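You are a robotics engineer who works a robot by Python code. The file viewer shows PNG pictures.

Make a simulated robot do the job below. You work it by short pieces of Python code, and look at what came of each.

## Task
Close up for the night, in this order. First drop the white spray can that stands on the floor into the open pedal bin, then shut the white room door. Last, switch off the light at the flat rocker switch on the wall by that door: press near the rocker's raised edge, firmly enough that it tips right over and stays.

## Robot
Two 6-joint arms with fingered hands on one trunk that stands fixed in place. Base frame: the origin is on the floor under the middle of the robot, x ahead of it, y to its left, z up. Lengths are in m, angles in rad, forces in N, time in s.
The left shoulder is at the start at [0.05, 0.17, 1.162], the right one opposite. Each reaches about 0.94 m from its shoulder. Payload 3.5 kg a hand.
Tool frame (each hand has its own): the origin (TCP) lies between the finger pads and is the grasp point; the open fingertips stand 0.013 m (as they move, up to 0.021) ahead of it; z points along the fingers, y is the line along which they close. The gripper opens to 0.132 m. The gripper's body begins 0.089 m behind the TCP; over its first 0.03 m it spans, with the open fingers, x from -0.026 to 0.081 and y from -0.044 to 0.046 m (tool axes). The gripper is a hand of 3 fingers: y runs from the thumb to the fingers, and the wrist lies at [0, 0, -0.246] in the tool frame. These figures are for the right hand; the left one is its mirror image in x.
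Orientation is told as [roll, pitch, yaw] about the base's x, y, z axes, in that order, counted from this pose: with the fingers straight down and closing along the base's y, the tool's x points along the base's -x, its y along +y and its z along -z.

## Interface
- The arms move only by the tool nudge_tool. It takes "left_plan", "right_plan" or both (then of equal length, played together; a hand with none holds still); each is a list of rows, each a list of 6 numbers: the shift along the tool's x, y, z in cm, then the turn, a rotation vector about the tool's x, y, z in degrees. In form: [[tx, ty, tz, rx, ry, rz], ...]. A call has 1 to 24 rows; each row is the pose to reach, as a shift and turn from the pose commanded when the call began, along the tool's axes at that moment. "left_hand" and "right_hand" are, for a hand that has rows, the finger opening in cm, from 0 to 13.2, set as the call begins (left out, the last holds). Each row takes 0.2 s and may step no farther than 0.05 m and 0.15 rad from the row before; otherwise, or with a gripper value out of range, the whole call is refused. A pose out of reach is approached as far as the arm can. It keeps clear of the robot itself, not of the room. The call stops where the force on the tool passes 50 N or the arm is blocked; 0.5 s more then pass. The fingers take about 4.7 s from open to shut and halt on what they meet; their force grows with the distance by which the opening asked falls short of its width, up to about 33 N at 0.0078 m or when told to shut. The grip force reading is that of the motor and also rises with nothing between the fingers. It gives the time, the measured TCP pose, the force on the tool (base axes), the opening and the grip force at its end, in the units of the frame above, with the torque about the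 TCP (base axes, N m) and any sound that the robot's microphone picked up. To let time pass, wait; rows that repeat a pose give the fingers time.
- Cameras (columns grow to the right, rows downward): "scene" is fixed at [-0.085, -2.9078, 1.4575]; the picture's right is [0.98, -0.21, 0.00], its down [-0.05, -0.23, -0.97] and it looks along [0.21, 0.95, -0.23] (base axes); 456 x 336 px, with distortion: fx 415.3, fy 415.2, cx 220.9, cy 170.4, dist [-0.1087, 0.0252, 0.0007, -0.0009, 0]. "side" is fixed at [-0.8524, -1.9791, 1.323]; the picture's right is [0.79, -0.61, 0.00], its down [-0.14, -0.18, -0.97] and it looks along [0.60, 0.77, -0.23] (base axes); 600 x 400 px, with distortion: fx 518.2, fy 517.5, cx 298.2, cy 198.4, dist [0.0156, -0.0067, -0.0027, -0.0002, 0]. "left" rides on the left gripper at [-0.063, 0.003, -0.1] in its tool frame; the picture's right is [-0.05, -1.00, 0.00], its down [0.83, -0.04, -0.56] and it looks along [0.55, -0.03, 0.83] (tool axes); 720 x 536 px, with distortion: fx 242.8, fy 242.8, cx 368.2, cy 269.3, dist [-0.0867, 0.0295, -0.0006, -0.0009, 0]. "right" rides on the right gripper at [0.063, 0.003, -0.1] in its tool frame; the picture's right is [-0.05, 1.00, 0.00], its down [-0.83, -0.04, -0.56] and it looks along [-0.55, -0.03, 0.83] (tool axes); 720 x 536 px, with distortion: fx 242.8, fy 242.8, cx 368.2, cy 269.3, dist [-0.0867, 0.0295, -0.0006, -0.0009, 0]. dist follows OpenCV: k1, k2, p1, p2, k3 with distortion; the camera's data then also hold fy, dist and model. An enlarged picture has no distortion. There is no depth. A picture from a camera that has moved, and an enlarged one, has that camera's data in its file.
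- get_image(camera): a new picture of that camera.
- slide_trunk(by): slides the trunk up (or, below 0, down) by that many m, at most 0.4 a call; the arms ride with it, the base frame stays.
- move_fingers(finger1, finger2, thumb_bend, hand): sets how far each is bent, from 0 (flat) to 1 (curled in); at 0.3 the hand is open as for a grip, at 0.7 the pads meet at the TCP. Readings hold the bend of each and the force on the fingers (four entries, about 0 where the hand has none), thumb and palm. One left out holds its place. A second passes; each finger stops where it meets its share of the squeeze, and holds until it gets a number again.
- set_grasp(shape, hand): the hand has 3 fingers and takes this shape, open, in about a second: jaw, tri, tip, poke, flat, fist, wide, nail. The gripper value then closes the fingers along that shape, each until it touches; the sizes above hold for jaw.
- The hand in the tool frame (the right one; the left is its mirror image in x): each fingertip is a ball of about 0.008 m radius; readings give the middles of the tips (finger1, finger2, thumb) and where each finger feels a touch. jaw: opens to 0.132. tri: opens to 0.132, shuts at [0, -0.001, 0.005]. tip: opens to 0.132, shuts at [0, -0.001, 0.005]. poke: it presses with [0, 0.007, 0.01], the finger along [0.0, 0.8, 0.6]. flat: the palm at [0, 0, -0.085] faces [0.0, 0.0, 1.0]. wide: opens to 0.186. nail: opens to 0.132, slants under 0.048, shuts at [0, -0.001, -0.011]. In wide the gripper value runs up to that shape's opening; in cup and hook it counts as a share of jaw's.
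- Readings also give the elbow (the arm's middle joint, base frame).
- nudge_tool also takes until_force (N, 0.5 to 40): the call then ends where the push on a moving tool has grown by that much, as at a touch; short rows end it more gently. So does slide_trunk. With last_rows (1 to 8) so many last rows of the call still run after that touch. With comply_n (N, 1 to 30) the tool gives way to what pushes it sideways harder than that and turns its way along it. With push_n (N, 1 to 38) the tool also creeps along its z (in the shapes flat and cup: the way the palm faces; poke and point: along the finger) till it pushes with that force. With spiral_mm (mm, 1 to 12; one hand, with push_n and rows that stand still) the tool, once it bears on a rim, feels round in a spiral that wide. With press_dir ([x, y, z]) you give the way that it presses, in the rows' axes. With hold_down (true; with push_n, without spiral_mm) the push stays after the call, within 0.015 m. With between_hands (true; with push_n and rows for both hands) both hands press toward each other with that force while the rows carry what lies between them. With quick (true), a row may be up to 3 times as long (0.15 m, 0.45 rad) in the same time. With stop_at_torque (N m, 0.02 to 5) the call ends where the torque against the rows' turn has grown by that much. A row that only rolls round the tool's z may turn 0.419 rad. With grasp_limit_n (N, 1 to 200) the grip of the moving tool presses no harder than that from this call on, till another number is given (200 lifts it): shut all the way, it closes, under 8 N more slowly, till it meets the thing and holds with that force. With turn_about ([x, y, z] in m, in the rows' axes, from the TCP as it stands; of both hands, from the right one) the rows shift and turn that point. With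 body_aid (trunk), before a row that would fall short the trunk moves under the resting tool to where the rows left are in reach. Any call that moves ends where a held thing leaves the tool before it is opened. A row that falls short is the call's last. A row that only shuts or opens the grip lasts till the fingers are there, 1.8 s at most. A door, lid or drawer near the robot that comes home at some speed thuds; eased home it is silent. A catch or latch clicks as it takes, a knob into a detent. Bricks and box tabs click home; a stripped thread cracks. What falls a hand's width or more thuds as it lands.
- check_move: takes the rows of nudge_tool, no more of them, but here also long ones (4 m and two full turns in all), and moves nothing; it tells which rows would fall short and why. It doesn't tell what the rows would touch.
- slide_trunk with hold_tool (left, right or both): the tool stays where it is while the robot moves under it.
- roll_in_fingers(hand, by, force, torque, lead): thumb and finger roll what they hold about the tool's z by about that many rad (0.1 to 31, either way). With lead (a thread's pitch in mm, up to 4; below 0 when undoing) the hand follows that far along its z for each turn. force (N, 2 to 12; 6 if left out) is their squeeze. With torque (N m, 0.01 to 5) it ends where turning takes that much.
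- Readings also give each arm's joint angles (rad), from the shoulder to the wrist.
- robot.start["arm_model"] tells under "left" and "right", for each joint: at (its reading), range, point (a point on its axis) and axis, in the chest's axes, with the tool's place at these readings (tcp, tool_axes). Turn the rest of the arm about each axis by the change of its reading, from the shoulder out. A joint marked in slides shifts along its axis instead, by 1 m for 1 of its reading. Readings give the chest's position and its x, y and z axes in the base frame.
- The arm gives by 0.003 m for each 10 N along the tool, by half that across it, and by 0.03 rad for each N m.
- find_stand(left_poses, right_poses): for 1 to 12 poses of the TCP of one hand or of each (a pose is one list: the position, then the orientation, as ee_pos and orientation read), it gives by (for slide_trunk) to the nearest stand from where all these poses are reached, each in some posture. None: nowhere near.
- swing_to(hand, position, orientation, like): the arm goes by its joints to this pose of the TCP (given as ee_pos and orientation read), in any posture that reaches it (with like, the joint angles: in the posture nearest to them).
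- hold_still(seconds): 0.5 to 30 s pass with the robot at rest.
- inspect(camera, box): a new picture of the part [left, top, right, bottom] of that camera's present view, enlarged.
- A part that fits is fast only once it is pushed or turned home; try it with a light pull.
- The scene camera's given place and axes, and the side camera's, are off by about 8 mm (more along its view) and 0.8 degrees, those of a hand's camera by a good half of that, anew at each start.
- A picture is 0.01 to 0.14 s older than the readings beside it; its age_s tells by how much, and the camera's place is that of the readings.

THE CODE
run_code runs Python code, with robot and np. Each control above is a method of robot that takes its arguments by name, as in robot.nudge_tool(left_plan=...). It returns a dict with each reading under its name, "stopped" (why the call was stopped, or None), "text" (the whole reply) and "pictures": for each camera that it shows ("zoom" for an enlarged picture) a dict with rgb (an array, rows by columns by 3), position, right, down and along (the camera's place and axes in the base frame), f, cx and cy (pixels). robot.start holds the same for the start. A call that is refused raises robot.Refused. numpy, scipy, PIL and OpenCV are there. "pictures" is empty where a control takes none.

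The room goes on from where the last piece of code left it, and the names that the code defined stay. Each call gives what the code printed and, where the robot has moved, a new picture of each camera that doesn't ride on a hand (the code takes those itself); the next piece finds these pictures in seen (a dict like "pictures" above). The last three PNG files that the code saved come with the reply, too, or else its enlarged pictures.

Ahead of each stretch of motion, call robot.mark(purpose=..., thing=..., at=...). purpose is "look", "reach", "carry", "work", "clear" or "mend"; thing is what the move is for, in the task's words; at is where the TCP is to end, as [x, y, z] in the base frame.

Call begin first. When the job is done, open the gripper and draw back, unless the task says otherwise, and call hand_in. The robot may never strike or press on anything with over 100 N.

Request:
begin()

```text
The code runs in /workdir/runs/start0.
clock: 0.0
left_ee_pos: [0.491, 0.6243, 1.1181]
left_orientation: [0.0, -0.001, 0.0]
left_ft_force: [0.6, 1.1, 0.3]
left_moment: [-0.02, -0.01, -0.01]
left_finger_gap: 0.1319
left_gripper_force: 0.1
left_shape: jaw
left_bend: [0.3, 0.3, 0.3]
left_finger forces: [0.0, 0.0, 0.0, 0.1, 0.0, 0.0]
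left_fingertips: [[-0.0118, 0.074, 0.0048], [0.0122, 0.0733, 0.0053], [0.0, -0.0747, 0.0043]]
left_joint angles: [0.799, 1.883, 0.0, 0.244, 0.0, -1.883, 0.771]
left_elbow: [0.4257, 0.5561, 1.335]
right_ee_pos: [0.6826, -0.1688, 1.0799]
right_orientation: [0.001, 0.0, 0.0]
right_ft_force: [-0.7, -0.7, -0.2]
right_moment: [0.02, -0.04, 0.01]
right_finger_gap: 0.1317
right_gripper_force: 0.1
right_shape: jaw
right_bend: [0.3, 0.3, 0.3]
right_finger forces: [0.1, 0.0, 0.0, 0.1, 0.0, 0.1]
right_fingertips: [[0.0116, 0.0741, 0.0047], [-0.0108, 0.0734, 0.005], [0.0004, -0.0751, 0.004]]
right_joint angles: [0.0, 1.826, 0.0, 0.234, 0.0, -1.826, -1.571]
right_elbow: [0.5866, -0.1647, 1.3009]
trunk travel left (down, up): [-0.647, 0.063]
chest position: [0.0016, -0.0008, 1.1624]
chest axes: [[1.0, 0.0, -0.0002], [0.0, 1.0, -0.0005], [0.0002, 0.0005, 1.0]]
at 0 s; pictures: scene, side
```

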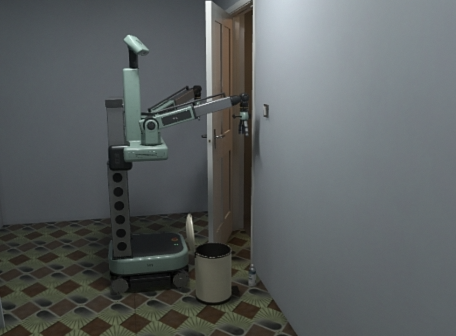

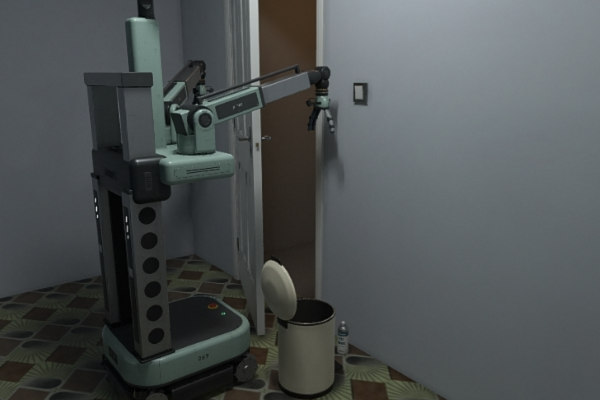

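```python
from PIL import Image
import cv2, json
print(robot.start.keys())
print(json.dumps(robot.start['arm_model'], default=lambda o: np.array(o).tolist()))
def save(p, name, k=1):
    im = Image.fromarray(np.asarray(p['rgb']).astype(np.uint8))
    if k!=1: im = im.resize((int(im.width*k), int(im.height*k)), Image.LANCZOS)
    im.save(name)
P0={}
for c in ['left','right','scene','side']:
    r = robot.get_image(camera=c)
    P0[c]=r['pictures'][c]
    print(c, {k:v for k,v in P0[c].items() if k!='rgb'})
save(P0['left'],'l.png',1.5); save(P0['right'],'r.png',1.5); save(P0['side'],'side.png',2)
```

```text
dict_keys(['stopped', 'text', 'clock', 'left_ee_pos', 'left_orientation', 'left_ft_force', 'left_moment', 'left_finger_gap', 'left_gripper_force', 'left_shape', 'left_bend', 'left_finger forces', 'left_fingertips', 'left_joint angles', 'left_elbow', 'right_ee_pos', 'right_orientation', 'right_ft_force', 'right_moment', 'right_finger_gap', 'right_gripper_force', 'right_shape', 'right_bend', 'right_finger forces', 'right_fingertips', 'right_joint angles', 'right_elbow', 'trunk travel left (down, up)', 'chest position', 'chest axes', 'pictures', 'arm_model'])
{"left": {"at": [0.80006, 1.88269, 0.00017, 0.24452, 0.0, -1.88269, 0.77074], "range": [[-1.8675, 1.8675], [0.66323, 2.40855], [0.0, 0.0], [0.0, 0.27925], [-2.86234, 2.86234], [-2.00713, 2.00713], [-3.00197, 3.00197]], "point": [[0.0498, 0.1695, -0.1292], [0.0498, 0.1694, 0.0008], [0.2487, 0.3742, 0.093], [0.424, 0.5547, 0.1743], [0.424, 0.5547, 0.1743], [0.4903, 0.6229, 0.205], [0.4903, 0.623, 0.14]], "axis": [[-0.0002, -0.0005, 1.0], [0.7174, -0.6967, -0.0002], [0.0, 0.0, 0.0], [0.663, 0.6826, 0.3073], [-0.663, -0.6826, -0.3073], [0.7174, -0.6967, -0.0003], [-0.0001, -0.0005, 1.0]], "slides": [false, false, false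, true, false, false, false], "tcp": [0.4903, 0.6231, -0.0413], "tool_axes": [[-1.0, 0.0, -0.0001], [0.0, 1.0, 0.0005], [0.0001, 0.0005, -1.0]]}, "right": {"at": [0.0, 1.82579, 0.0, 0.23353, 0.0, -1.82579, -1.5708], "range": [[-1.8675, 1.8675], [0.66323, 2.40855], [0.0, 0.0], [0.0, 0.27925], [-2.86234, 2.86234], [-2.00713, 2.00713], [-3.00197, 3.00197]], "point": [[0.0498, -0.1705, -0.1294], [0.0498, -0.1706, 0.0006], [0.34, -0.1706, 0.0764], [0.5854, -0.1707, 0.1404], [0.5854, -0.1707, 0.1404], [0.6821, -0.1707, 0.1656], [0.6821, -0.1707, 0.1006]], "axis": [[0.0002, 0.0005, -1.0], [0.0, -1.0, -0.0005], [0.0, 0.0, 0.0], [0.9676, -0.0001, 0.2525], [0.9676, -0.0001, 0.2525], [0.0, -1.0, -0.0004], [0.0002, 0.0004, -1.0]], "slides": [false, false, false, true, false, false, false], "tcp": [0.6822, -0.1706, -0.0807], "tool_axes": [[-1.0, 0.0001, -0.0002], [0.0001, 1.0, 0.0004], [0.0002, 0.0004, -1.0]]}}
left {'position': array([0.5537, 0.628 , 1.2183]), 'right': array([ 5.150e-02, -9.986e-01,  3.000e-04]), 'down': array([-0.8311, -0.0426,  0.5546]), 'along': array([-0.5539, -0.0288, -0.8321]), 'f': 242.8, 'cx': 368.2, 'cy': 269.3, 'fy': 242.8, 'dist': array([-0.0867,  0.0295, -0.0006, -0.0009,  0.    ]), 'model': 'radial', 'age_s': 0.117}
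right {'position': array([ 0.6195, -0.1667,  1.1821]), 'right': array([ 5.210e-02,  9.986e-01, -3.000e-04]), 'down': array([ 0.8311, -0.0433,  0.5544]), 'along': array([ 0.5536, -0.0292, -0.8322]), 'f': 242.8, 'cx': 368.2, 'cy': 269.3, 'fy': 242.8, 'dist': array([-0.0867,  0.0295, -0.0006, -0.0009,  0.    ]), 'model': 'radial', 'age_s': 0.104}
scene {'position': array([-0.085 , -2.9078,  1.4575]), 'right': array([ 0.9773, -0.212 ,  0.    ]), 'down': array([-0.0495, -0.2284, -0.9723]), 'along': array([ 0.2061,  0.9502, -0.2337]), 'f': 415.3, 'cx': 220.9, 'cy': 170.4, 'fy': 415.2, 'dist': array([-0.1087,  0.0252,  0.0007, -0.0009,  0.    ]), 'model': 'radial', 'age_s': 0.123}
side {'position': array([-0.8524, -1.9791,  1.323 ]), 'right': array([ 0.7909, -0.612 ,  0.    ]), 'down': array([-0.143 , -0.1848, -0.9723]), 'along': array([ 0.5951,  0.769 , -0.2337]), 'f': 518.2, 'cx': 298.2, 'cy': 198.4, 'fy': 517.5, 'dist': array([ 0.0156, -0.0067, -0.0027, -0.0002,  0.    ]), 'model': 'radial', 'age_s': 0.11}
at 0 s; pictures: l.png, r.png, side.png
```

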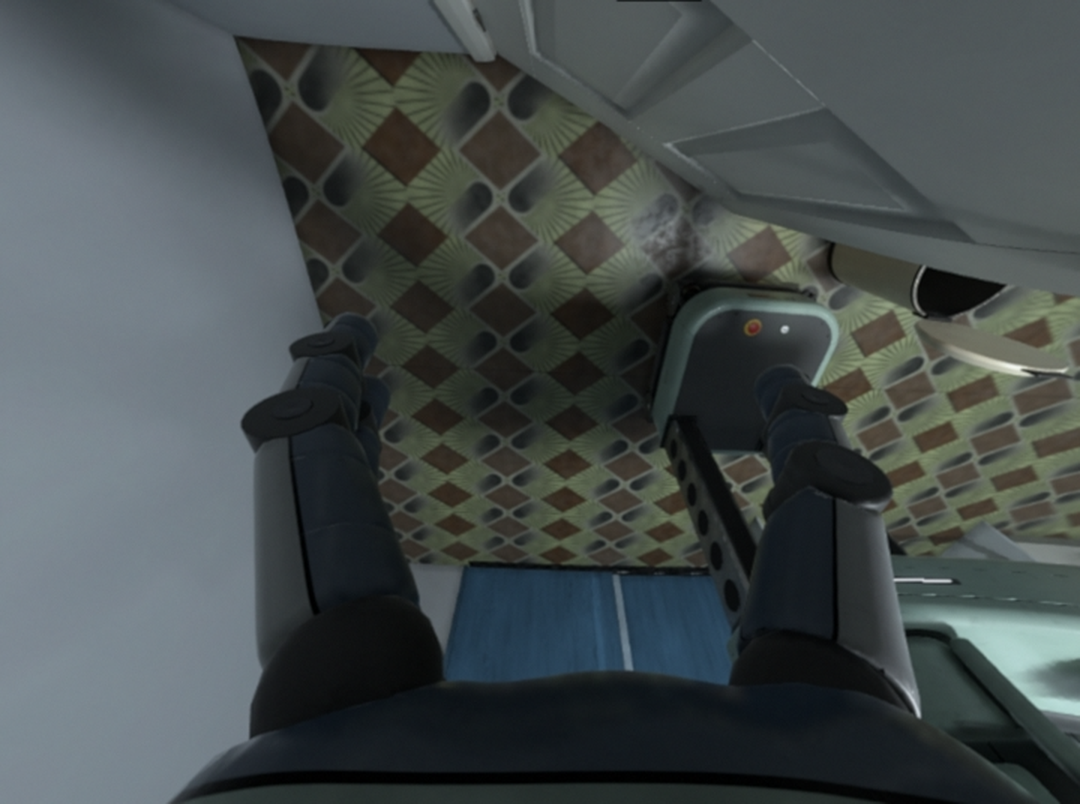

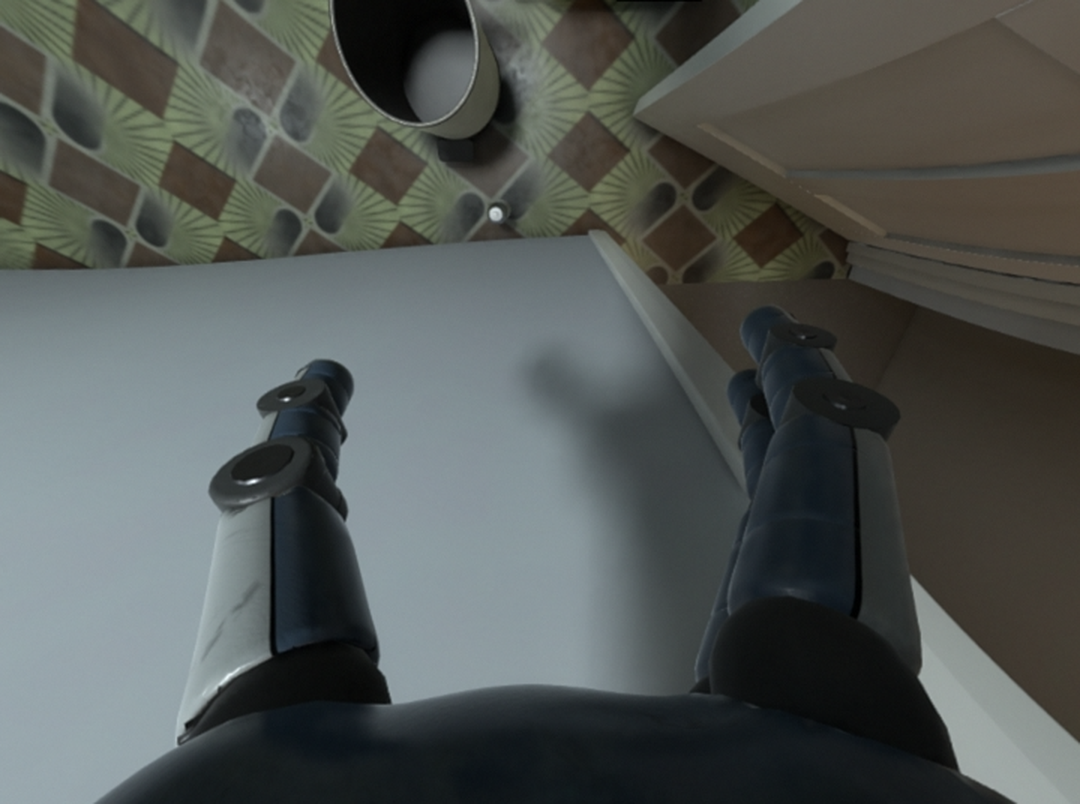

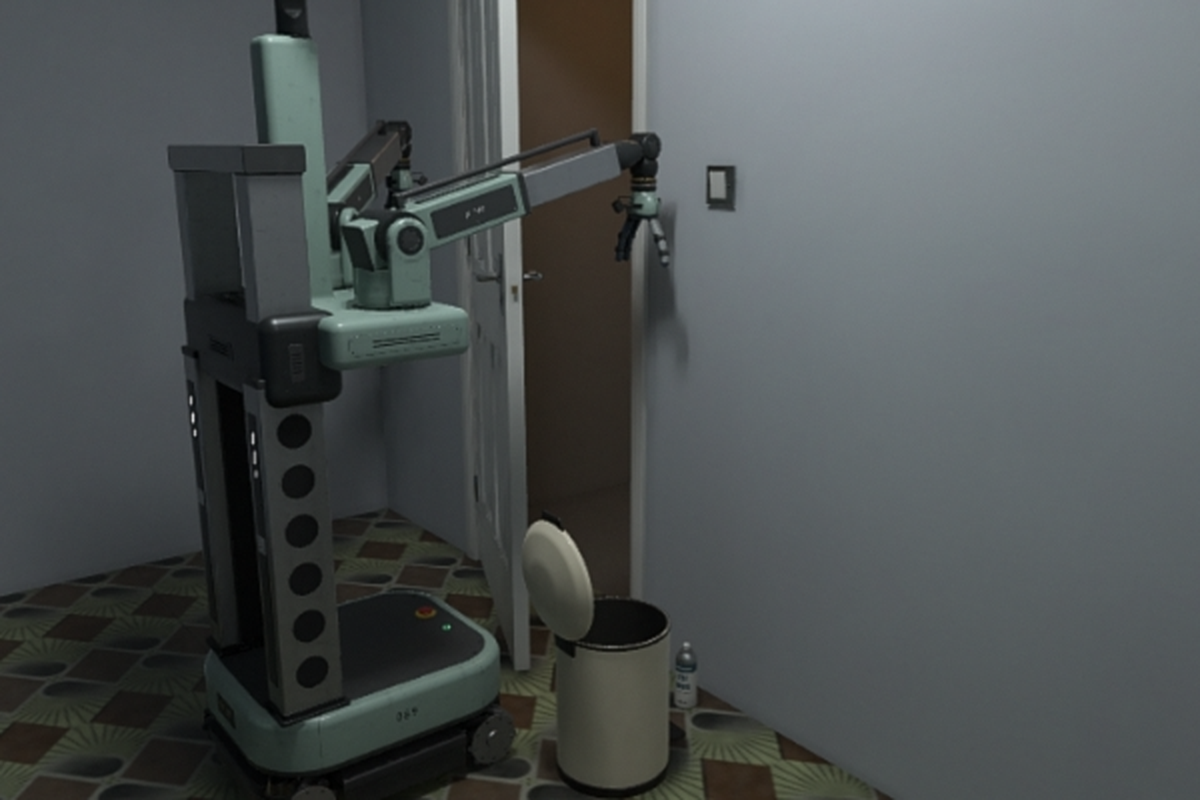

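```python
Z={}
def zoom(cam, box, name):
    r = robot.inspect(camera=cam, box=box)
    p = r['pictures']['zoom']; Z[name]=p
    print(name, p['rgb'].shape, {k:(np.round(v,4) if not isinstance(v,str) else v) for k,v in p.items() if k!='rgb'})
    save(p, name+'.png')
    return p
zoom('side',[250,245,400,400],'side_can')
zoom('scene',[175,205,280,310],'scene_can')
zoom('right',[210,0,410,200],'r_can')
```

```text
side_can (396, 600, 3) {'position': array([-0.8524, -1.9791,  1.323 ]), 'right': array([ 0.7909, -0.612 ,  0.    ]), 'down': array([-0.143 , -0.1848, -0.9723]), 'along': array([ 0.5951,  0.769 , -0.2337]), 'f': np.float64(1320.0), 'cx': np.float64(231.8), 'cy': np.float64(-119.0), 'age_s': np.float64(0.11)}
scene_can (334, 456, 3) {'position': array([-0.085 , -2.9078,  1.4575]), 'right': array([ 0.9773, -0.212 ,  0.    ]), 'down': array([-0.0495, -0.2284, -0.9723]), 'along': array([ 0.2061,  0.9502, -0.2337]), 'f': np.float64(1297.1), 'cx': np.float64(206.8), 'cy': np.float64(-108.3), 'age_s': np.float64(0.123)}
r_can (540, 720, 3) {'position': array([ 0.6195, -0.1667,  1.1821]), 'right': array([ 5.210e-02,  9.986e-01, -3.000e-04]), 'down': array([ 0.8311, -0.0433,  0.5544]), 'along': array([ 0.5536, -0.0292, -0.8322]), 'f': np.float64(604.0), 'cx': np.float64(512.1), 'cy': np.float64(714.0), 'age_s': np.float64(0.104)}
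at 0 s; pictures: side_can.png, scene_can.png, r_can.png
```

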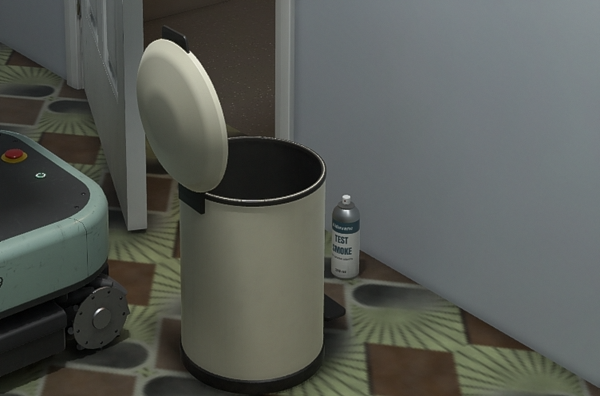

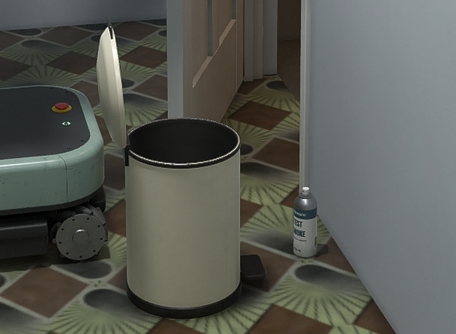

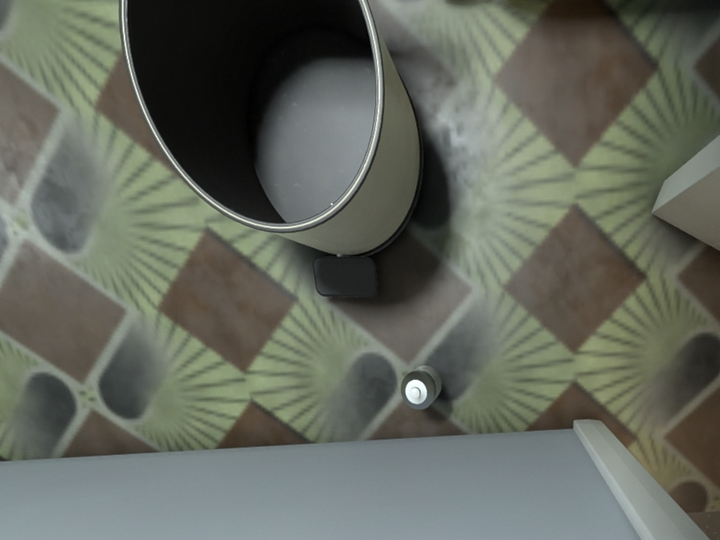

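```python
zoom('side',[325,65,395,120],'side_sw')
zoom('scene',[245,90,290,130],'scene_sw')
zoom('side',[205,60,345,200],'side_door')
```

```text
side_sw (396, 600, 3) {'position': array([-0.8524, -1.9791,  1.323 ]), 'right': array([ 0.7909, -0.612 ,  0.    ]), 'down': array([-0.143 , -0.1848, -0.9723]), 'along': array([ 0.5951,  0.769 , -0.2337]), 'f': np.float64(3739.9), 'cx': np.float64(-145.5), 'cy': np.float64(960.8), 'age_s': np.float64(0.11)}
scene_sw (334, 456, 3) {'position': array([-0.085 , -2.9078,  1.4575]), 'right': array([ 0.9773, -0.212 ,  0.    ]), 'down': array([-0.0495, -0.2284, -0.9723]), 'along': array([ 0.2061,  0.9502, -0.2337]), 'f': np.float64(3414.1), 'cx': np.float64(-157.8), 'cy': np.float64(666.4), 'age_s': np.float64(0.123)}
side_door (396, 600, 3) {'position': array([-0.8524, -1.9791,  1.323 ]), 'right': array([ 0.7909, -0.612 ,  0.    ]), 'down': array([-0.143 , -0.1848, -0.9723]), 'along': array([ 0.5951,  0.769 , -0.2337]), 'f': np.float64(1466.9), 'cx': np.float64(365.5), 'cy': np.float64(391.0), 'age_s': np.float64(0.11)}
at 0 s; pictures: side_sw.png, scene_sw.png, side_door.png
```

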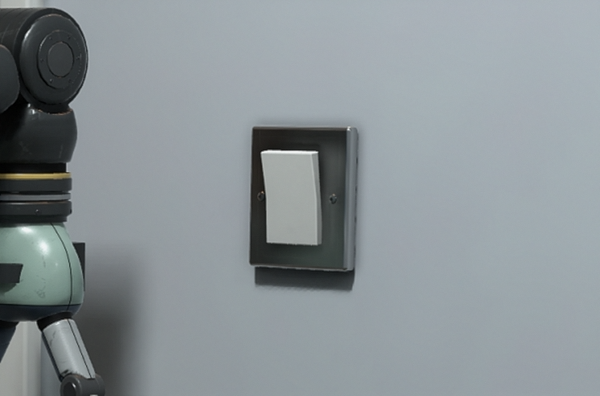

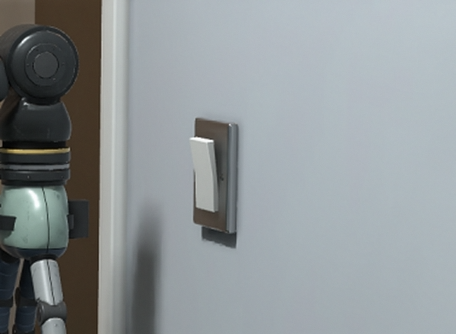

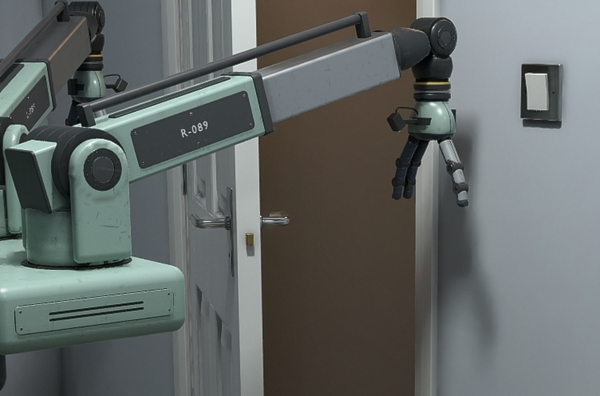

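```python
zoom('scene',[170,70,280,180],'scene_door')
zoom('scene',[160,0,300,260],'scene_door2')
zoom('side',[315,310,370,365],'side_can2')
```

```text
scene_door (334, 456, 3) {'position': array([-0.085 , -2.9078,  1.4575]), 'right': array([ 0.9773, -0.212 ,  0.    ]), 'down': array([-0.0495, -0.2284, -0.9723]), 'along': array([ 0.2061,  0.9502, -0.2337]), 'f': np.float64(1249.8), 'cx': np.float64(215.2), 'cy': np.float64(305.1), 'age_s': np.float64(0.123)}
scene_door2 (334, 456, 3) {'position': array([-0.085 , -2.9078,  1.4575]), 'right': array([ 0.9773, -0.212 ,  0.    ]), 'down': array([-0.0495, -0.2284, -0.9723]), 'along': array([ 0.2061,  0.9502, -0.2337]), 'f': np.float64(523.5), 'cx': np.float64(215.9), 'cy': np.float64(220.0), 'age_s': np.float64(0.123)}
side_can2 (396, 600, 3) {'position': array([-0.8524, -1.9791,  1.323 ]), 'right': array([ 0.7909, -0.612 ,  0.    ]), 'down': array([-0.143 , -0.1848, -0.9723]), 'along': array([ 0.5951,  0.769 , -0.2337]), 'f': np.float64(3723.2), 'cx': np.float64(-18.4), 'cy': np.float64(-804.0), 'age_s': np.float64(0.11)}
at 0 s; pictures: scene_door.png, scene_door2.png, side_can2.png
```

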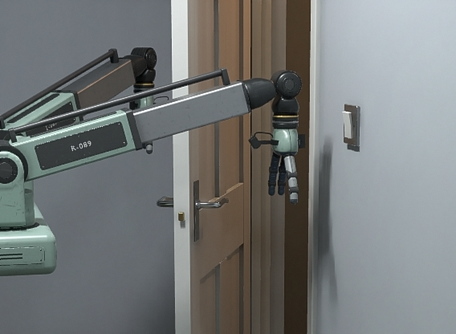

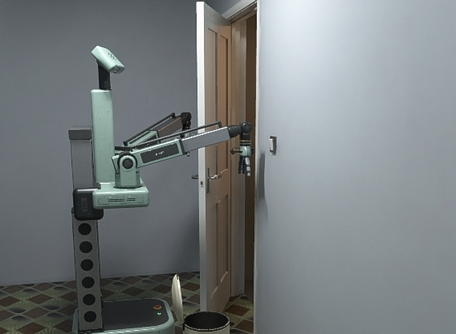

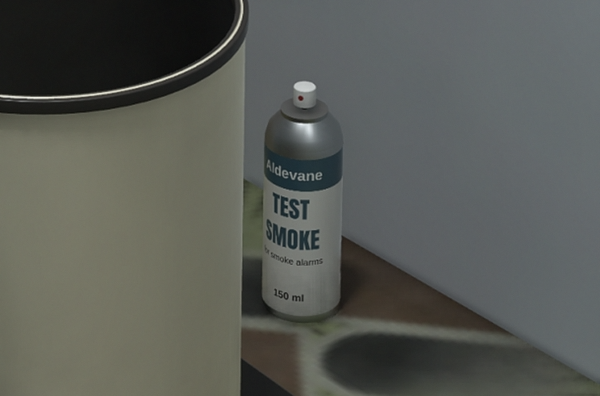

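```python
def ray(p,u,v):
    f=p['f']; fy=p.get('fy',f)
    if 'dist' in p:
        K=np.array([[f,0,p['cx']],[0,fy,p['cy']],[0,0,1.]])
        xy=cv2.undistortPointsIter(np.array([[[u,v]]],float),K,np.array(p['dist'],float),None,None,(cv2.TERM_CRITERIA_COUNT|cv2.TERM_CRITERIA_EPS,100,1e-9))[0,0]
    else:
        xy=np.array([(u-p['cx'])/f,(v-p['cy'])/fy])
    d=np.array(p['right'])*xy[0]+np.array(p['down'])*xy[1]+np.array(p['along'])
    return np.array(p['position'],float), d/np.linalg.norm(d)
def proj(p,X):
    d=np.array(X,float)-np.array(p['position'])
    x=d@np.array(p['right']); y=d@np.array(p['down']); z=d@np.array(p['along'])
    x/=z;y/=z
    if 'dist' in p:
        k1,k2,p1,p2,k3=p['dist']; r2=x*x+y*y; s=1+k1*r2+k2*r2*r2+k3*r2**3
        x,y=x*s+2*p1*x*y+p2*(r2+2*x*x), y*s+p1*(r2+2*y*y)+2*p2*x*y
    return np.array([p['f']*x+p['cx'], p.get('fy',p['f'])*y+p['cy']])
def tri(*obs):
    A=np.zeros((3,3));b=np.zeros(3);rs=[]
    for p,u,v in obs:
        o,d=ray(p,u,v); M=np.eye(3)-np.outer(d,d); A+=M;b+=M@o; rs.append((o,d))
    X=np.linalg.solve(A,b)
    return np.round(X,4),[round(float(np.linalg.norm(np.cross(X-o,d))),4) for o,d in rs]
def onz(p,u,v,z=0):
    o,d=ray(p,u,v); return np.round(o+d*(z-o[2])/d[2],4)
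def onx(p,u,v,x):
    o,d=ray(p,u,v); return np.round(o+d*(x-o[0])/d[0],4)
print('nozzle',tri((Z['side_can'],346.5,197),(Z['scene_can'],306,188),(Z['r_can'],415.5,393)))
print('nozzle2',tri((Z['side_can'],346.5,197),(Z['r_can'],415.5,393)),tri((Z['scene_can'],306,188),(Z['r_can'],415.5,393)))
print('can base', onz(Z['side_can'],345,273), onz(Z['scene_can'],305,252), onz(Z['r_can'],426,380))
print('door corner (hall side)', onz(Z['side_can'],146,229), onz(Z['r_can'],652,211), tri((Z['side_can'],146,229),(Z['r_can'],652,211)))
print('door corner (room side)', onz(Z['side_can'],128,230))
print('wall', onz(Z['r_can'],5,460), onz(Z['r_can'],300,444), onz(Z['r_can'],573,430), onz(Z['r_can'],574,420),onz(Z['r_can'],600,420))
print('wall side', onz(Z['side_can'],362,251), onz(Z['side_can'],598,389))
print('wall scene', onz(Z['scene_can'],318,216), onz(Z['scene_can'],402,333))
print('switch top-front left', tri((Z['side_sw'],261,152),(Z['scene_sw'],190,139)))
print('switch top-front right', tri((Z['side_sw'],312,153),(Z['scene_sw'],208,142)))
print('latch', tri((Z['side_door'],249,239),(Z['scene_door'],181,216)))
# robot hand for calibration
S=robot.start
print(S['right_ee_pos'])
for nm in ['side_door','scene_door']:
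    for t in S['right_fingertips']:
        X=np.array(S['right_ee_pos'])+np.array([-t[0],t[1],-t[2]])
        print(nm, X, proj(Z[nm],X))
```

```text
nozzle (array([ 0.7113, -0.3176,  0.1427]), [0.022, 0.0226, 0.0042])
nozzle2 (array([ 0.711 , -0.3148,  0.1664]), [0.0023, 0.0023]) (array([ 0.7115, -0.3215,  0.1207]), [0.0057, 0.0057])
can base [ 0.7188 -0.3036  0.    ] [ 0.6856 -0.3887  0.    ] [ 0.7094 -0.3199  0.    ]
door corner (hall side) [0.5137 0.0729 0.    ] [0.504  0.0509 0.    ] (array([0.5027, 0.0507, 0.0124]), [0.0032, 0.0032])
door corner (room side) [0.4823 0.092  0.    ]
wall [ 0.7975 -1.1094  0.    ] [ 0.7988 -0.5613  0.    ] [ 0.8013 -0.0674  0.    ] [ 0.7851 -0.0656  0.    ] [ 0.7875 -0.0195  0.    ]
wall side [ 0.802  -0.2625  0.    ] [ 0.8005 -0.8298  0.    ]
wall scene [ 0.7633 -0.2333  0.    ] [ 0.7834 -0.7374  0.    ]
switch top-front left (array([ 0.7596, -0.302 ,  1.251 ]), [0.0192, 0.0192])
switch top-front right (array([ 0.7606, -0.3446,  1.2516]), [0.0188, 0.0188])
latch (array([0.4674, 0.0351, 0.9815]), [0.0212, 0.0212])
[0.6826, -0.1688, 1.0799]
side_door [ 0.671  -0.0947  1.0752] [396.86336133 193.38618355]
side_door [ 0.6934 -0.0954  1.0749] [407.66631954 192.75175223]
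side_door [ 0.6822 -0.2439  1.0759] [462.07310243 200.20050398]
scene_door [ 0.671  -0.0947  1.0752] [276.2139064  173.09295365]
scene_door [ 0.6934 -0.0954  1.0749] [285.55627318 172.99353309]
scene_door [ 0.6822 -0.2439  1.0759] [298.43090203 181.2320447 ]
at 0 s; pictures: none, as the robot has not moved
```

```python
zoom('side',[290,85,350,140],'side_hand')
zoom('scene',[222,95,265,140],'scene_hand')
zoom('left',[270,0,720,220],'l_door')
```

```text
side_hand (396, 600, 3) {'position': array([-0.8524, -1.9791,  1.323 ]), 'right': array([ 0.7909, -0.612 ,  0.    ]), 'down': array([-0.143 , -0.1848, -0.9723]), 'along': array([ 0.5951,  0.769 , -0.2337]), 'f': np.float64(3734.4), 'cx': np.float64(142.6), 'cy': np.float64(816.3), 'age_s': np.float64(0.11)}
scene_hand (334, 456, 3) {'position': array([-0.085 , -2.9078,  1.4575]), 'right': array([ 0.9773, -0.212 ,  0.    ]), 'down': array([-0.0495, -0.2284, -0.9723]), 'along': array([ 0.2061,  0.9502, -0.2337]), 'f': np.float64(3056.8), 'cx': np.float64(60.6), 'cy': np.float64(557.8), 'age_s': np.float64(0.123)}
l_door (540, 720, 3) {'position': array([0.5537, 0.628 , 1.2183]), 'right': array([ 5.150e-02, -9.986e-01,  3.000e-04]), 'down': array([-0.8311, -0.0426,  0.5546]), 'along': array([-0.5539, -0.0288, -0.8321]), 'f': np.float64(370.0), 'cx': np.float64(158.7), 'cy': np.float64(437.3), 'age_s': np.float64(0.117)}
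at 0 s; pictures: side_hand.png, scene_hand.png, l_door.png
```

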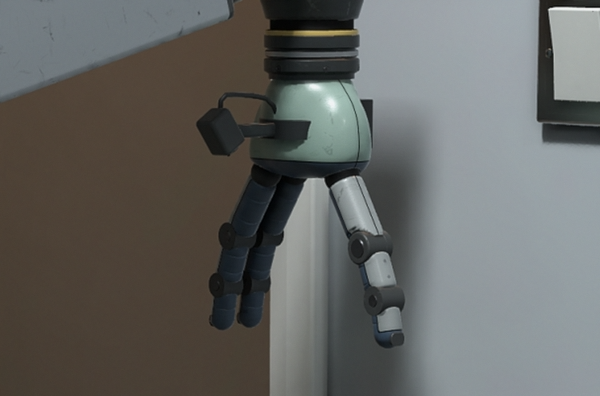

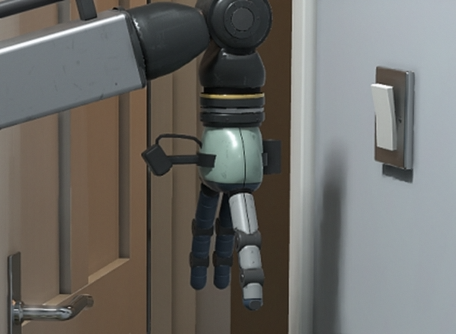

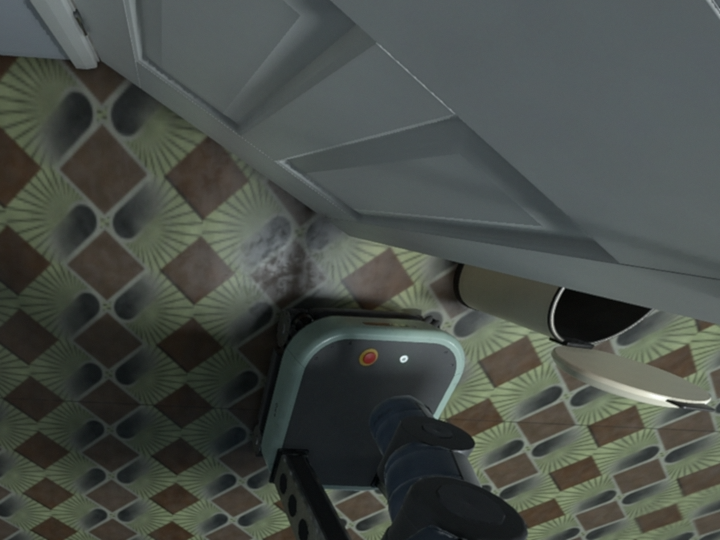

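```python
from scipy.spatial.transform import Rotation as Rot
from scipy.optimize import least_squares
camof=lambda nm: {'side':'side','scene':'scene','r':'right','l':'left'}[nm.split('_')[0]]
def corr(p,c):
    q=dict(p); R=Rot.from_rotvec(c[3:]).as_matrix()
    q['position']=np.array(p['position'])+c[:3]
    for k in ['right','down','along']: q[k]=R@np.array(p[k])
    return q
tips=[np.array(S['right_ee_pos'])+np.array([-t[0],t[1],-t[2]]) for t in [[0.012,0.074,0.005],[-0.012,0.074,0.005],[0,-0.075,0.004]]]
known=[(tips[0],[('side_hand',223,318),('scene_hand',198.5,281)]),
       (tips[1],[('side_hand',250,316),('scene_hand',222,280)]),
       (tips[2],[('side_hand',387,336),('scene_hand',253,301)])]
free=[('nozzle',None,[('side_can2',304.5,86),('scene_can',306,188),('r_can',415.5,393)]),
      ('doorH',0.01,[('side_can',146,229),('r_can',652,211)]),
      ('swTL',None,[('side_sw',261,152),('scene_sw',190,139)]),
      ('swTR',None,[('side_sw',312,153),('scene_sw',208,142)]),
      ('swBL',None,[('side_sw',267,242),('scene_sw',196,207)]),
      ('swBR',None,[('side_sw',317,245),('scene_sw',214,212)]),
      ('plTL',None,[('side_sw',252,127),('scene_sw',195,119)]),
      ('plBR',None,[('side_sw',344,271),('scene_sw',227,234)]),
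      ('latch',None,[('side_door',249,239),('scene_door',181,216)]),
      ('estop',None,[('side_can',14,153),('scene_can',62,105),('l_door',370,357)]),
      ('btn',None,[('side_can',41,175),('scene_can',66,123.5),('l_door',404,358.5)]),
     ]
cams=['side','scene','right','left']
def unpack(x): return {c:x[6*i:6*i+6] for i,c in enumerate(cams)}, x[24:].reshape(-1,3)
x0=np.concatenate([np.zeros(24)]+[tri(*[(Z[n],u,v) for n,u,v in o])[0] for _,_,o in free])
def res(x):
    C,X=unpack(x); r=[]
    for c in cams:
        k=1 if c in('side','scene') else .55
        r+=list(C[c][:3]/(0.006*k))+list(C[c][3:]/(np.radians(0.55)*k))
    for P,o in known:
        for n,u,v in o: r+=list((proj(corr(Z[n],C[camof(n)]),P)-[u,v])/2)
    for (nm,z,o),P in zip(free,X):
        for n,u,v in o: r+=list((proj(corr(Z[n],C[camof(n)]),P)-[u,v])/1.5)
        if z is not None: r.append((P[2]-z)/0.005)
    return np.array(r)
sol=least_squares(res,x0); C,X=unpack(sol.x)
print(sol.cost)
for c in cams: print(c,np.round(C[c][:3],4),np.round(np.degrees(C[c][3:]),2))
PT={f[0]:P for f,P in zip(free,X)}
for k,v in PT.items(): print(k,np.round(v,4))
ZC={n:corr(p,C[camof(n)]) for n,p in Z.items()}
PC={c:corr(P0[c],C[c]) for c in cams}
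print('wall', onz(ZC['r_can'],5,460), onz(ZC['r_can'],300,444), onz(ZC['r_can'],573,430), onz(ZC['r_can'],574,420),onz(ZC['r_can'],600,420))
print('wall side', onz(ZC['side_can'],362,251), onz(ZC['side_can'],598,389))
print('wall scene', onz(ZC['scene_can'],318,216), onz(ZC['scene_can'],402,333))
print('left: wall',onz(ZC['l_door'],5,55),onz(ZC['l_door'],68,59),'casing',onz(ZC['l_door'],76,69),onz(ZC['l_door'],97,68),'door',onz(ZC['l_door'],101,62,.01),onz(ZC['l_door'],200,135,.01),onz(ZC['l_door'],345,232,.01))
print('door corner room', onz(ZC['side_can'],128,230,.01))
print('can base', onz(ZC['side_can'],345,273), onz(ZC['scene_can'],305,252), onz(ZC['r_can'],426,380))
# bin rim fit
rim=[('side_can',326,168),('side_can',300,197),('side_can',255,204),('side_can',215,199),('side_can',255,137),('side_can',300,146),
     ('scene_can',239,142),('scene_can',183,166),('scene_can',183,119),('scene_can',129,142),('scene_can',215,161),('scene_can',150,161),
     ('r_can',123,20),('r_can',145,120),('r_can',200,195),('r_can',280,229),('r_can',345,198),('r_can',380,110),('r_can',366,10)]
def rr(x): return [np.hypot(*(onz(ZC[n],u,v,x[2])[:2]-x[:2]))-x[3] for n,u,v in rim]
def onz(p,u,v,z=0):
    o,d=ray(p,u,v); return o+d*(z-o[2])/d[2]
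s=least_squares(rr,[.4,-.45,.38,.12]); BIN=s.x; print('bin',np.round(s.x,4),np.round(s.fun,3))
print('lid top',tri((ZC['side_can'],174,30),(ZC['scene_can'],109,19)), 'lid top2', tri((ZC['side_can'],168,41),(ZC['scene_can'],108,26)))
print('lid bottom',tri((ZC['side_can'],195,190),(ZC['scene_can'],124,147)))
```

```text
4.324194313620537
side [-0.0001 -0.0013  0.0005] [-0.1  -0.19  0.03]
scene [0.0003 0.0004 0.0034] [ 0.77 -0.24 -0.19]
right [0.0007 0.0011 0.0003] [ 0.19 -0.09  0.04]
left [-0.0003  0.0001  0.0001] [ 0.01  0.05 -0.03]
nozzle [ 0.7157 -0.3115  0.1668]
doorH [0.5073 0.0543 0.0108]
swTL [ 0.78   -0.2767  1.2722]
swTR [ 0.7805 -0.3204  1.2726]
swBL [ 0.7859 -0.278   1.218 ]
swBR [ 0.7868 -0.3209  1.2178]
plTL [ 0.7901 -0.2575  1.2868]
plBR [ 0.7915 -0.34    1.2026]
latch [0.4858 0.0665 0.9999]
estop [0.2082 0.0404 0.2686]
btn [ 0.2075 -0.0579  0.2624]
wall [ 0.8003 -1.1021  0.    ] [ 0.8015 -0.5559  0.    ] [ 0.8039 -0.0621  0.    ] [ 0.7877 -0.0604  0.    ] [ 0.7901 -0.0142  0.    ]
wall side [ 0.8093 -0.2612  0.    ] [ 0.8093 -0.829   0.    ]
wall scene [ 0.8047 -0.1347  0.    ] [ 0.8195 -0.6648  0.    ]
left: wall [0.7982 1.0011 0.    ] [0.799  0.8543 0.    ] casing [0.7829 0.8367 0.    ] [0.7872 0.7867 0.    ] door [0.7959 0.7757 0.01  ] [0.6753 0.5292 0.01  ] [0.4812 0.0899 0.01  ]
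door corner room [0.4769 0.0757 0.01  ]
can base [ 0.7257 -0.3027  0.    ] [ 0.7227 -0.299   0.    ] [ 0.7121 -0.3148  0.    ]
bin [ 0.4167 -0.4041  0.3459  0.1207] [ 0.     0.002  0.002  0.003  0.006  0.001 -0.002  0.003 -0.002 -0.007
 -0.001 -0.002 -0.     0.001 -0.002 -0.003 -0.003  0.001  0.002]
lid top (array([ 0.2657, -0.3913,  0.6211]), [0.0011, 0.0011]) lid top2 (array([ 0.2655, -0.3751,  0.5995]), [0.0023, 0.0023])
lid bottom (array([ 0.2904, -0.4115,  0.3486]), [0.0009, 0.0009])
at 0 s; pictures: none, as the robot has not moved
```

```python
zoom('side',[130,90,290,200],'side_chest')
zoom('scene',[100,95,200,175],'scene_chest')
zoom('left',[540,140,720,280],'l_lid')
ZC={n:corr(p,C[camof(n)]) for n,p in Z.items()}
print(tri((ZC['side_door'],183,295),(ZC['scene_door'],56,250)))
```

```text
side_chest (396, 600, 3) {'position': array([-0.8524, -1.9791,  1.323 ]), 'right': array([ 0.7909, -0.612 ,  0.    ]), 'down': array([-0.143 , -0.1848, -0.9723]), 'along': array([ 0.5951,  0.769 , -0.2337]), 'f': np.float64(1864.4), 'cx': np.float64(616.6), 'cy': np.float64(389.4), 'age_s': np.float64(0.11)}
scene_chest (334, 456, 3) {'position': array([-0.085 , -2.9078,  1.4575]), 'right': array([ 0.9773, -0.212 ,  0.    ]), 'down': array([-0.0495, -0.2284, -0.9723]), 'along': array([ 0.2061,  0.9502, -0.2337]), 'f': np.float64(1712.6), 'cx': np.float64(523.4), 'cy': np.float64(315.0), 'age_s': np.float64(0.123)}
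l_lid (540, 720, 3) {'position': array([0.5537, 0.628 , 1.2183]), 'right': array([ 5.150e-02, -9.986e-01,  3.000e-04]), 'down': array([-0.8311, -0.0426,  0.5546]), 'along': array([-0.5539, -0.0288, -0.8321]), 'f': np.float64(877.0), 'cx': np.float64(-630.0), 'cy': np.float64(498.0), 'age_s': np.float64(0.117)}
(array([ 0.1479, -0.2861,  0.9897]), [0.0018, 0.0018])
at 0 s; pictures: side_chest.png, scene_chest.png, l_lid.png
```

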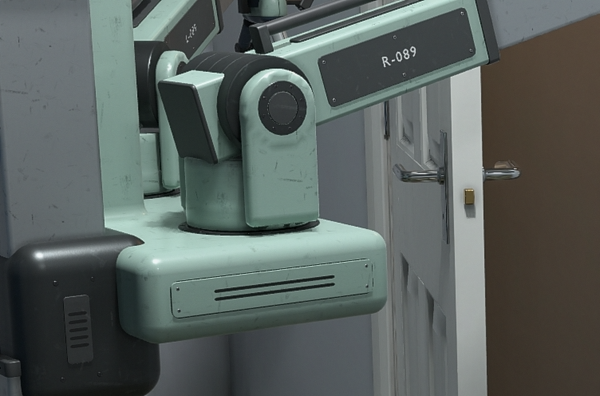

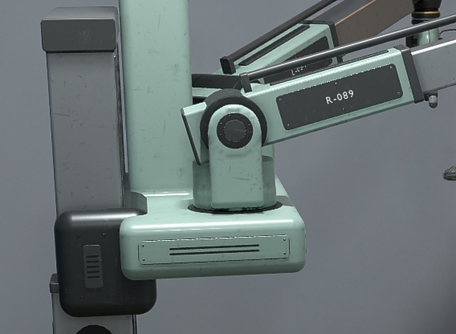

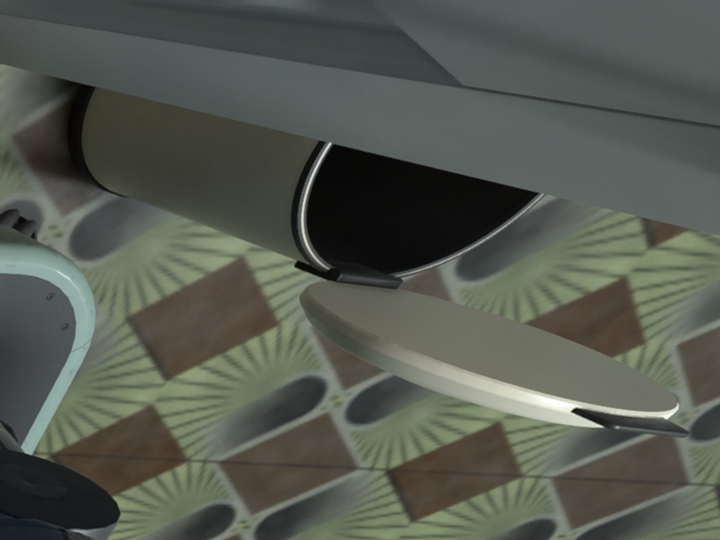

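```python
R0=np.diag([-1.,1,-1])
def Rof(o): return Rot.from_euler('xyz',o).as_matrix()@R0
def oof(R): return Rot.from_matrix(R@R0.T).as_euler('xyz')
def frame(z,y):
    z=np.array(z,float); z/=np.linalg.norm(z); y=np.array(y,float); y-=z*(y@z); y/=np.linalg.norm(y)
    return np.column_stack([np.cross(y,z),y,z])
# lid disc fit
lidpts=[('l_lid',680,410),('l_lid',560,398),('l_lid',440,360),('l_lid',350,318),('l_lid',311,292),('l_lid',500,308),('l_lid',620,357),
        ('side_can',227,140),('side_can',214,90),('side_can',195,57),('side_can',222,178),('scene_can',121,80),('scene_can',126,130),('scene_can',114,36)]
def lr(x):
    c=x[:3]; n=np.array([1,x[3],x[4]]); n/=np.linalg.norm(n); r=[]
    for nm,u,v in lidpts:
        e1=np.cross(n,[0,0,1]); e1/=np.linalg.norm(e1); e2=np.cross(n,e1)
        th=np.linspace(0,2*np.pi,1500); pts=c+x[5]*(np.outer(np.cos(th),e1)+np.outer(np.sin(th),e2))
        o,d=ray(ZC[nm],u,v); r.append(np.linalg.norm(np.cross(pts-o,d),axis=1).min())
    return r
s=least_squares(lr,[.28,-.395,.475,0,.1,.122],diff_step=1e-3); LID=s.x; print(np.round(s.x,4),np.round(s.fun,4))
# can heights
for nm,v in [('nozzle top',86),('collar',110),('band top (side)',147),('base',305)]:
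    o,d=ray(ZC['side_can2'],303,v); t=((np.array([.715,-.312])-o[:2])@d[:2])/(d[:2]@d[:2]); print(nm,np.round(o+t*d,4))
CAN=np.array([0.715,-0.312])
tilt=np.radians(25); az=np.radians(-47)
zt=np.array([np.sin(tilt)*np.cos(az),np.sin(tilt)*np.sin(az),-np.cos(tilt)])
Rg=frame(zt,[-np.sin(az),np.cos(az),0]); Pg=np.array([*CAN,0.103])
W=Pg-0.246*zt; print('wrist',W,[ (h,round(np.linalg.norm(W-[.05,-.17,h]),3)) for h in (.56,.6,.64,.68)], oof(Rg))
print(robot.find_stand(right_poses=[list(Pg)+list(oof(Rg))])['text'])
```

```text
[ 0.2882 -0.385   0.4778 -0.0785  0.1136  0.1272] [0.0015 0.0016 0.0003 0.0001 0.0008 0.0007 0.002  0.0007 0.0007 0.0015
 0.0005 0.0005 0.0002 0.0007]
nozzle top [ 0.7143 -0.3114  0.1674]
collar [ 0.7146 -0.3117  0.1499]
band top (side) [ 0.7151 -0.3121  0.1228]
base [ 0.7171 -0.314   0.0057]
wrist [ 0.64409666 -0.23596548  0.32595172] [(0.56, np.float64(0.642)), (0.6, np.float64(0.658)), (0.64, np.float64(0.675)), (0.68, np.float64(0.695))] [ 0.         -0.43633231 -0.82030475]
by: -0.6
at 0 s; pictures: scene, side
```

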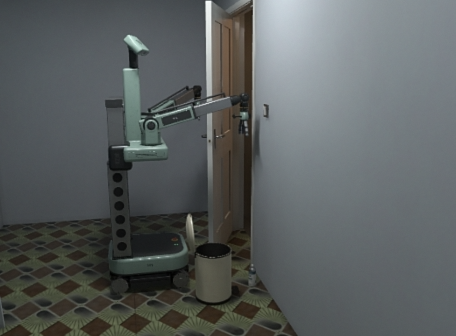

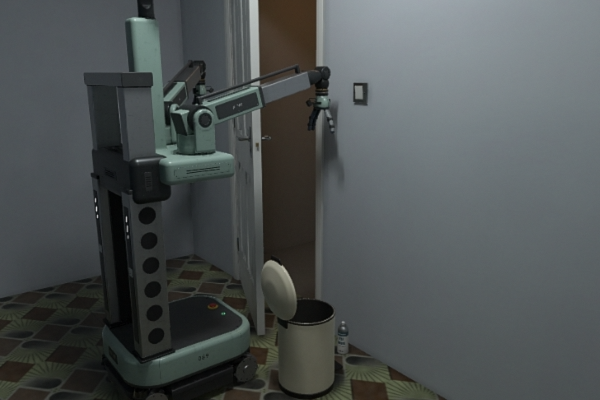

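```python
def ony(p,u,v,y):
    o,d=ray(p,u,v); return o+d*(y-o[1])/d[1]
for w in (.03,.035,.04,.045,.05):
    print(w,np.round(ony(ZC['side_chest'],158,81,-.17+w),4),np.round(ony(ZC['side_chest'],199,86,-.17-w),4), np.round(ony(ZC['side_chest'],499,60,-.17-w),4))
print(tri((ZC['side_chest'],399,58),(ZC['scene_chest'],340,98)))
zoom('side',[160,95,270,160],'side_sh')
from scipy.spatial.transform import Slerp
from scipy.interpolate import CubicSpline, PchipInterpolator
ST=dict(robot.start)
def pose(h): return np.array(ST[h+'_ee_pos'],float), Rof(ST[h+'_orientation'])
def upd(r,show=True):
    ST.update({k:v for k,v in r.items() if k!='pictures'})
    if show: print(r['text'])
    return r
def rows_of(h,poses,start=None):
    p0,Rr=start if start is not None else pose(h)
    return [list(map(float,np.r_[Rr.T@(p-p0)*100, np.degrees(Rot.from_matrix(Rr.T@R).as_rotvec())])) for p,R in poses]
def path(start,ways,step=0.04,astep=0.12,n=None,ease=True):
    ps=np.array([start[0]]+[w[0] for w in ways],float); Rs=Rot.from_matrix([start[1]]+[w[1] for w in ways])
    seg=[max(np.linalg.norm(ps[i+1]-ps[i])/step,(Rs[i].inv()*Rs[i+1]).magnitude()/astep,1e-6) for i in range(len(ways))]
    t=np.r_[0,np.cumsum(seg)]; f=PchipInterpolator(t,ps); sl=Slerp(t,Rs)
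    if n is None: n=int(np.ceil(t[-1]))+(1 if ease else 0)
    w=np.ones(n)
    if ease and n>=4: w[0]=w[-1]=0.5
    tt=np.minimum(np.cumsum(w)/w.sum()*t[-1],t[-1])
    return [(f(x),sl(x).as_matrix()) for x in tt]
def ik(h,p,R,cz=None):
    cz=ST['chest position'][2] if cz is None else cz
    sh=np.array([.051,.169 if h=='left' else -.171,cz]); W=p-0.246*R[:,2]; d=W-sh; r=np.linalg.norm(d); a=d/r
    yaw=np.arctan2(d[1],d[0]); pit=np.arcsin(a[2]); bend=np.arccos(a@R[:,2])
    side=np.array([np.sin(yaw),-np.cos(yaw),0]); up=np.cross(side,a)
    roll=np.arctan2(-(R[:,2]@side),-(R[:,2]@up))
    return dict(sh=sh,W=W,r=r,yaw=yaw,pit=pit,bend=bend,roll=roll)
n_=np.array([1,LID[3],LID[4]]); n_/=np.linalg.norm(n_); e1=np.cross(n_,[0,0,1]); e1/=np.linalg.norm(e1); e2=np.cross(n_,e1)
th=np.linspace(0,2*np.pi,200)
LIDP=np.vstack([LID[:3]+LID[5]*(np.outer(np.cos(th),e1)+np.outer(np.sin(th),e2)),[[.268,-.35,.625],[.268,-.43,.625]]])
RIMP=np.c_[BIN[0]+.127*np.cos(th),BIN[1]+.127*np.sin(th),np.full(200,BIN[2])]
def segd(P,a,b):
    t=np.clip((P-a)@(b-a)/((b-a)@(b-a)),0,1); return np.linalg.norm(P-a-np.outer(t,b-a),axis=1).min()
def report(h,start,poses,cz=None):
    pp,Rp=start
    for p,R in poses:
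        k=ik(h,p,R,cz)
        print(np.round(p,3),'W',np.round(k['W'],3),'r %.3f yaw %.0f pit %.0f bend %.0f roll %.0f'%(k['r'],*np.degrees([k['yaw'],k['pit'],k['bend'],k['roll']])),
          'lid %.3f rim %.3f'%(segd(LIDP,k['sh'],k['W']),segd(RIMP,k['sh'],k['W'])),'step %.3f %.3f'%(np.linalg.norm(p-pp),Rot.from_matrix(Rp.T@R).magnitude()))
        pp,Rp=p,R
tilt=np.radians(30); az=np.radians(-58)
zt=np.array([np.sin(tilt)*np.cos(az),np.sin(tilt)*np.sin(az),-np.cos(tilt)])
Rg=frame(zt,[-np.sin(az),np.cos(az),0]); Pg=np.array([*CAN,0.100])
st=(pose('right')[0]-[0,0,.54],pose('right')[1])
pl=path(st,[(Pg-0.16*zt+[0,0,.02],Rg),(Pg-0.09*zt,Rg)])
report('right',st,pl+[(Pg,Rg)],1.162-.54)
```

```text
0.03 [-0.0313 -0.14    1.182 ] [-0.0138 -0.2     1.1798] [ 0.3556 -0.2     1.1933]
0.035 [-0.029  -0.135   1.1816] [-0.0162 -0.205   1.1802] [ 0.3522 -0.205   1.1937]
0.04 [-0.0268 -0.13    1.1812] [-0.0185 -0.21    1.1806] [ 0.3488 -0.21    1.1941]
0.045 [-0.0246 -0.125   1.1809] [-0.0209 -0.215   1.181 ] [ 0.3454 -0.215   1.1944]
0.05 [-0.0223 -0.12    1.1805] [-0.0232 -0.22    1.1814] [ 0.3421 -0.22    1.1948]
(array([ 0.2145, -0.2153,  1.2014]), [0.0003, 0.0003])
side_sh (396, 600, 3) {'position': array([-0.8524, -1.9791,  1.323 ]), 'right': array([ 0.7909, -0.612 ,  0.    ]), 'down': array([-0.143 , -0.1848, -0.9723]), 'along': array([ 0.5951,  0.769 , -0.2337]), 'f': np.float64(2830.9), 'cx': np.float64(753.7), 'cy': np.float64(584.6), 'age_s': np.float64(0.11)}
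[ 0.681 -0.171  0.528] W [ 0.675 -0.167  0.774] r 0.642 yaw 0 pit 14 bend 102 roll -1 lid 0.165 rim 0.362 step 0.012 0.058
[ 0.679 -0.175  0.503] W [ 0.661 -0.164  0.748] r 0.623 yaw 1 pit 12 bend 98 roll -3 lid 0.161 rim 0.355 step 0.026 0.116
[ 0.677 -0.181  0.477] W [ 0.649 -0.161  0.72 ] r 0.606 yaw 1 pit 9 bend 93 roll -5 lid 0.156 rim 0.345 step 0.027 0.116
[ 0.675 -0.188  0.449] W [ 0.638 -0.158  0.691] r 0.591 yaw 1 pit 7 bend 88 roll -7 lid 0.151 rim 0.334 step 0.028 0.116
[ 0.674 -0.195  0.421] W [ 0.629 -0.154  0.659] r 0.579 yaw 2 pit 4 bend 83 roll -10 lid 0.145 rim 0.320 step 0.029 0.116
[ 0.673 -0.204  0.391] W [ 0.621 -0.151  0.626] r 0.571 yaw 2 pit 0 bend 79 roll -13 lid 0.139 rim 0.303 step 0.031 0.116
[ 0.673 -0.212  0.361] W [ 0.615 -0.148  0.591] r 0.566 yaw 2 pit -3 bend 74 roll -16 lid 0.132 rim 0.283 step 0.032 0.116
[ 0.673 -0.222  0.33 ] W [ 0.611 -0.145  0.555] r 0.565 yaw 3 pit -7 bend 70 roll -20 lid 0.126 rim 0.261 step 0.032 0.116
[ 0.673 -0.232  0.298] W [ 0.608 -0.143  0.518] r 0.568 yaw 3 pit -11 bend 66 roll -24 lid 0.120 rim 0.239 step 0.033 0.116
[ 0.673 -0.242  0.266] W [ 0.607 -0.14   0.48 ] r 0.575 yaw 3 pit -14 bend 63 roll -29 lid 0.115 rim 0.216 step 0.034 0.116
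[ 0.676 -0.253  0.232] W [ 0.611 -0.149  0.445] r 0.587 yaw 2 pit -17 bend 60 roll -30 lid 0.106 rim 0.192 step 0.036 0.027
[ 0.686 -0.267  0.196] W [ 0.621 -0.162  0.409] r 0.608 yaw 1 pit -20 bend 57 roll -31 lid 0.097 rim 0.167 step 0.040 0.000
[ 0.691 -0.274  0.178] W [ 0.626 -0.17   0.391] r 0.620 yaw 0 pit -22 bend 55 roll -31 lid 0.092 rim 0.155 step 0.020 0.000
[ 0.715 -0.312  0.1  ] W [ 0.65  -0.208  0.313] r 0.675 yaw -4 pit -27 bend 49 roll -33 lid 0.072 rim 0.104 step 0.090 0.000
at 0 s; pictures: side_sh.png
```

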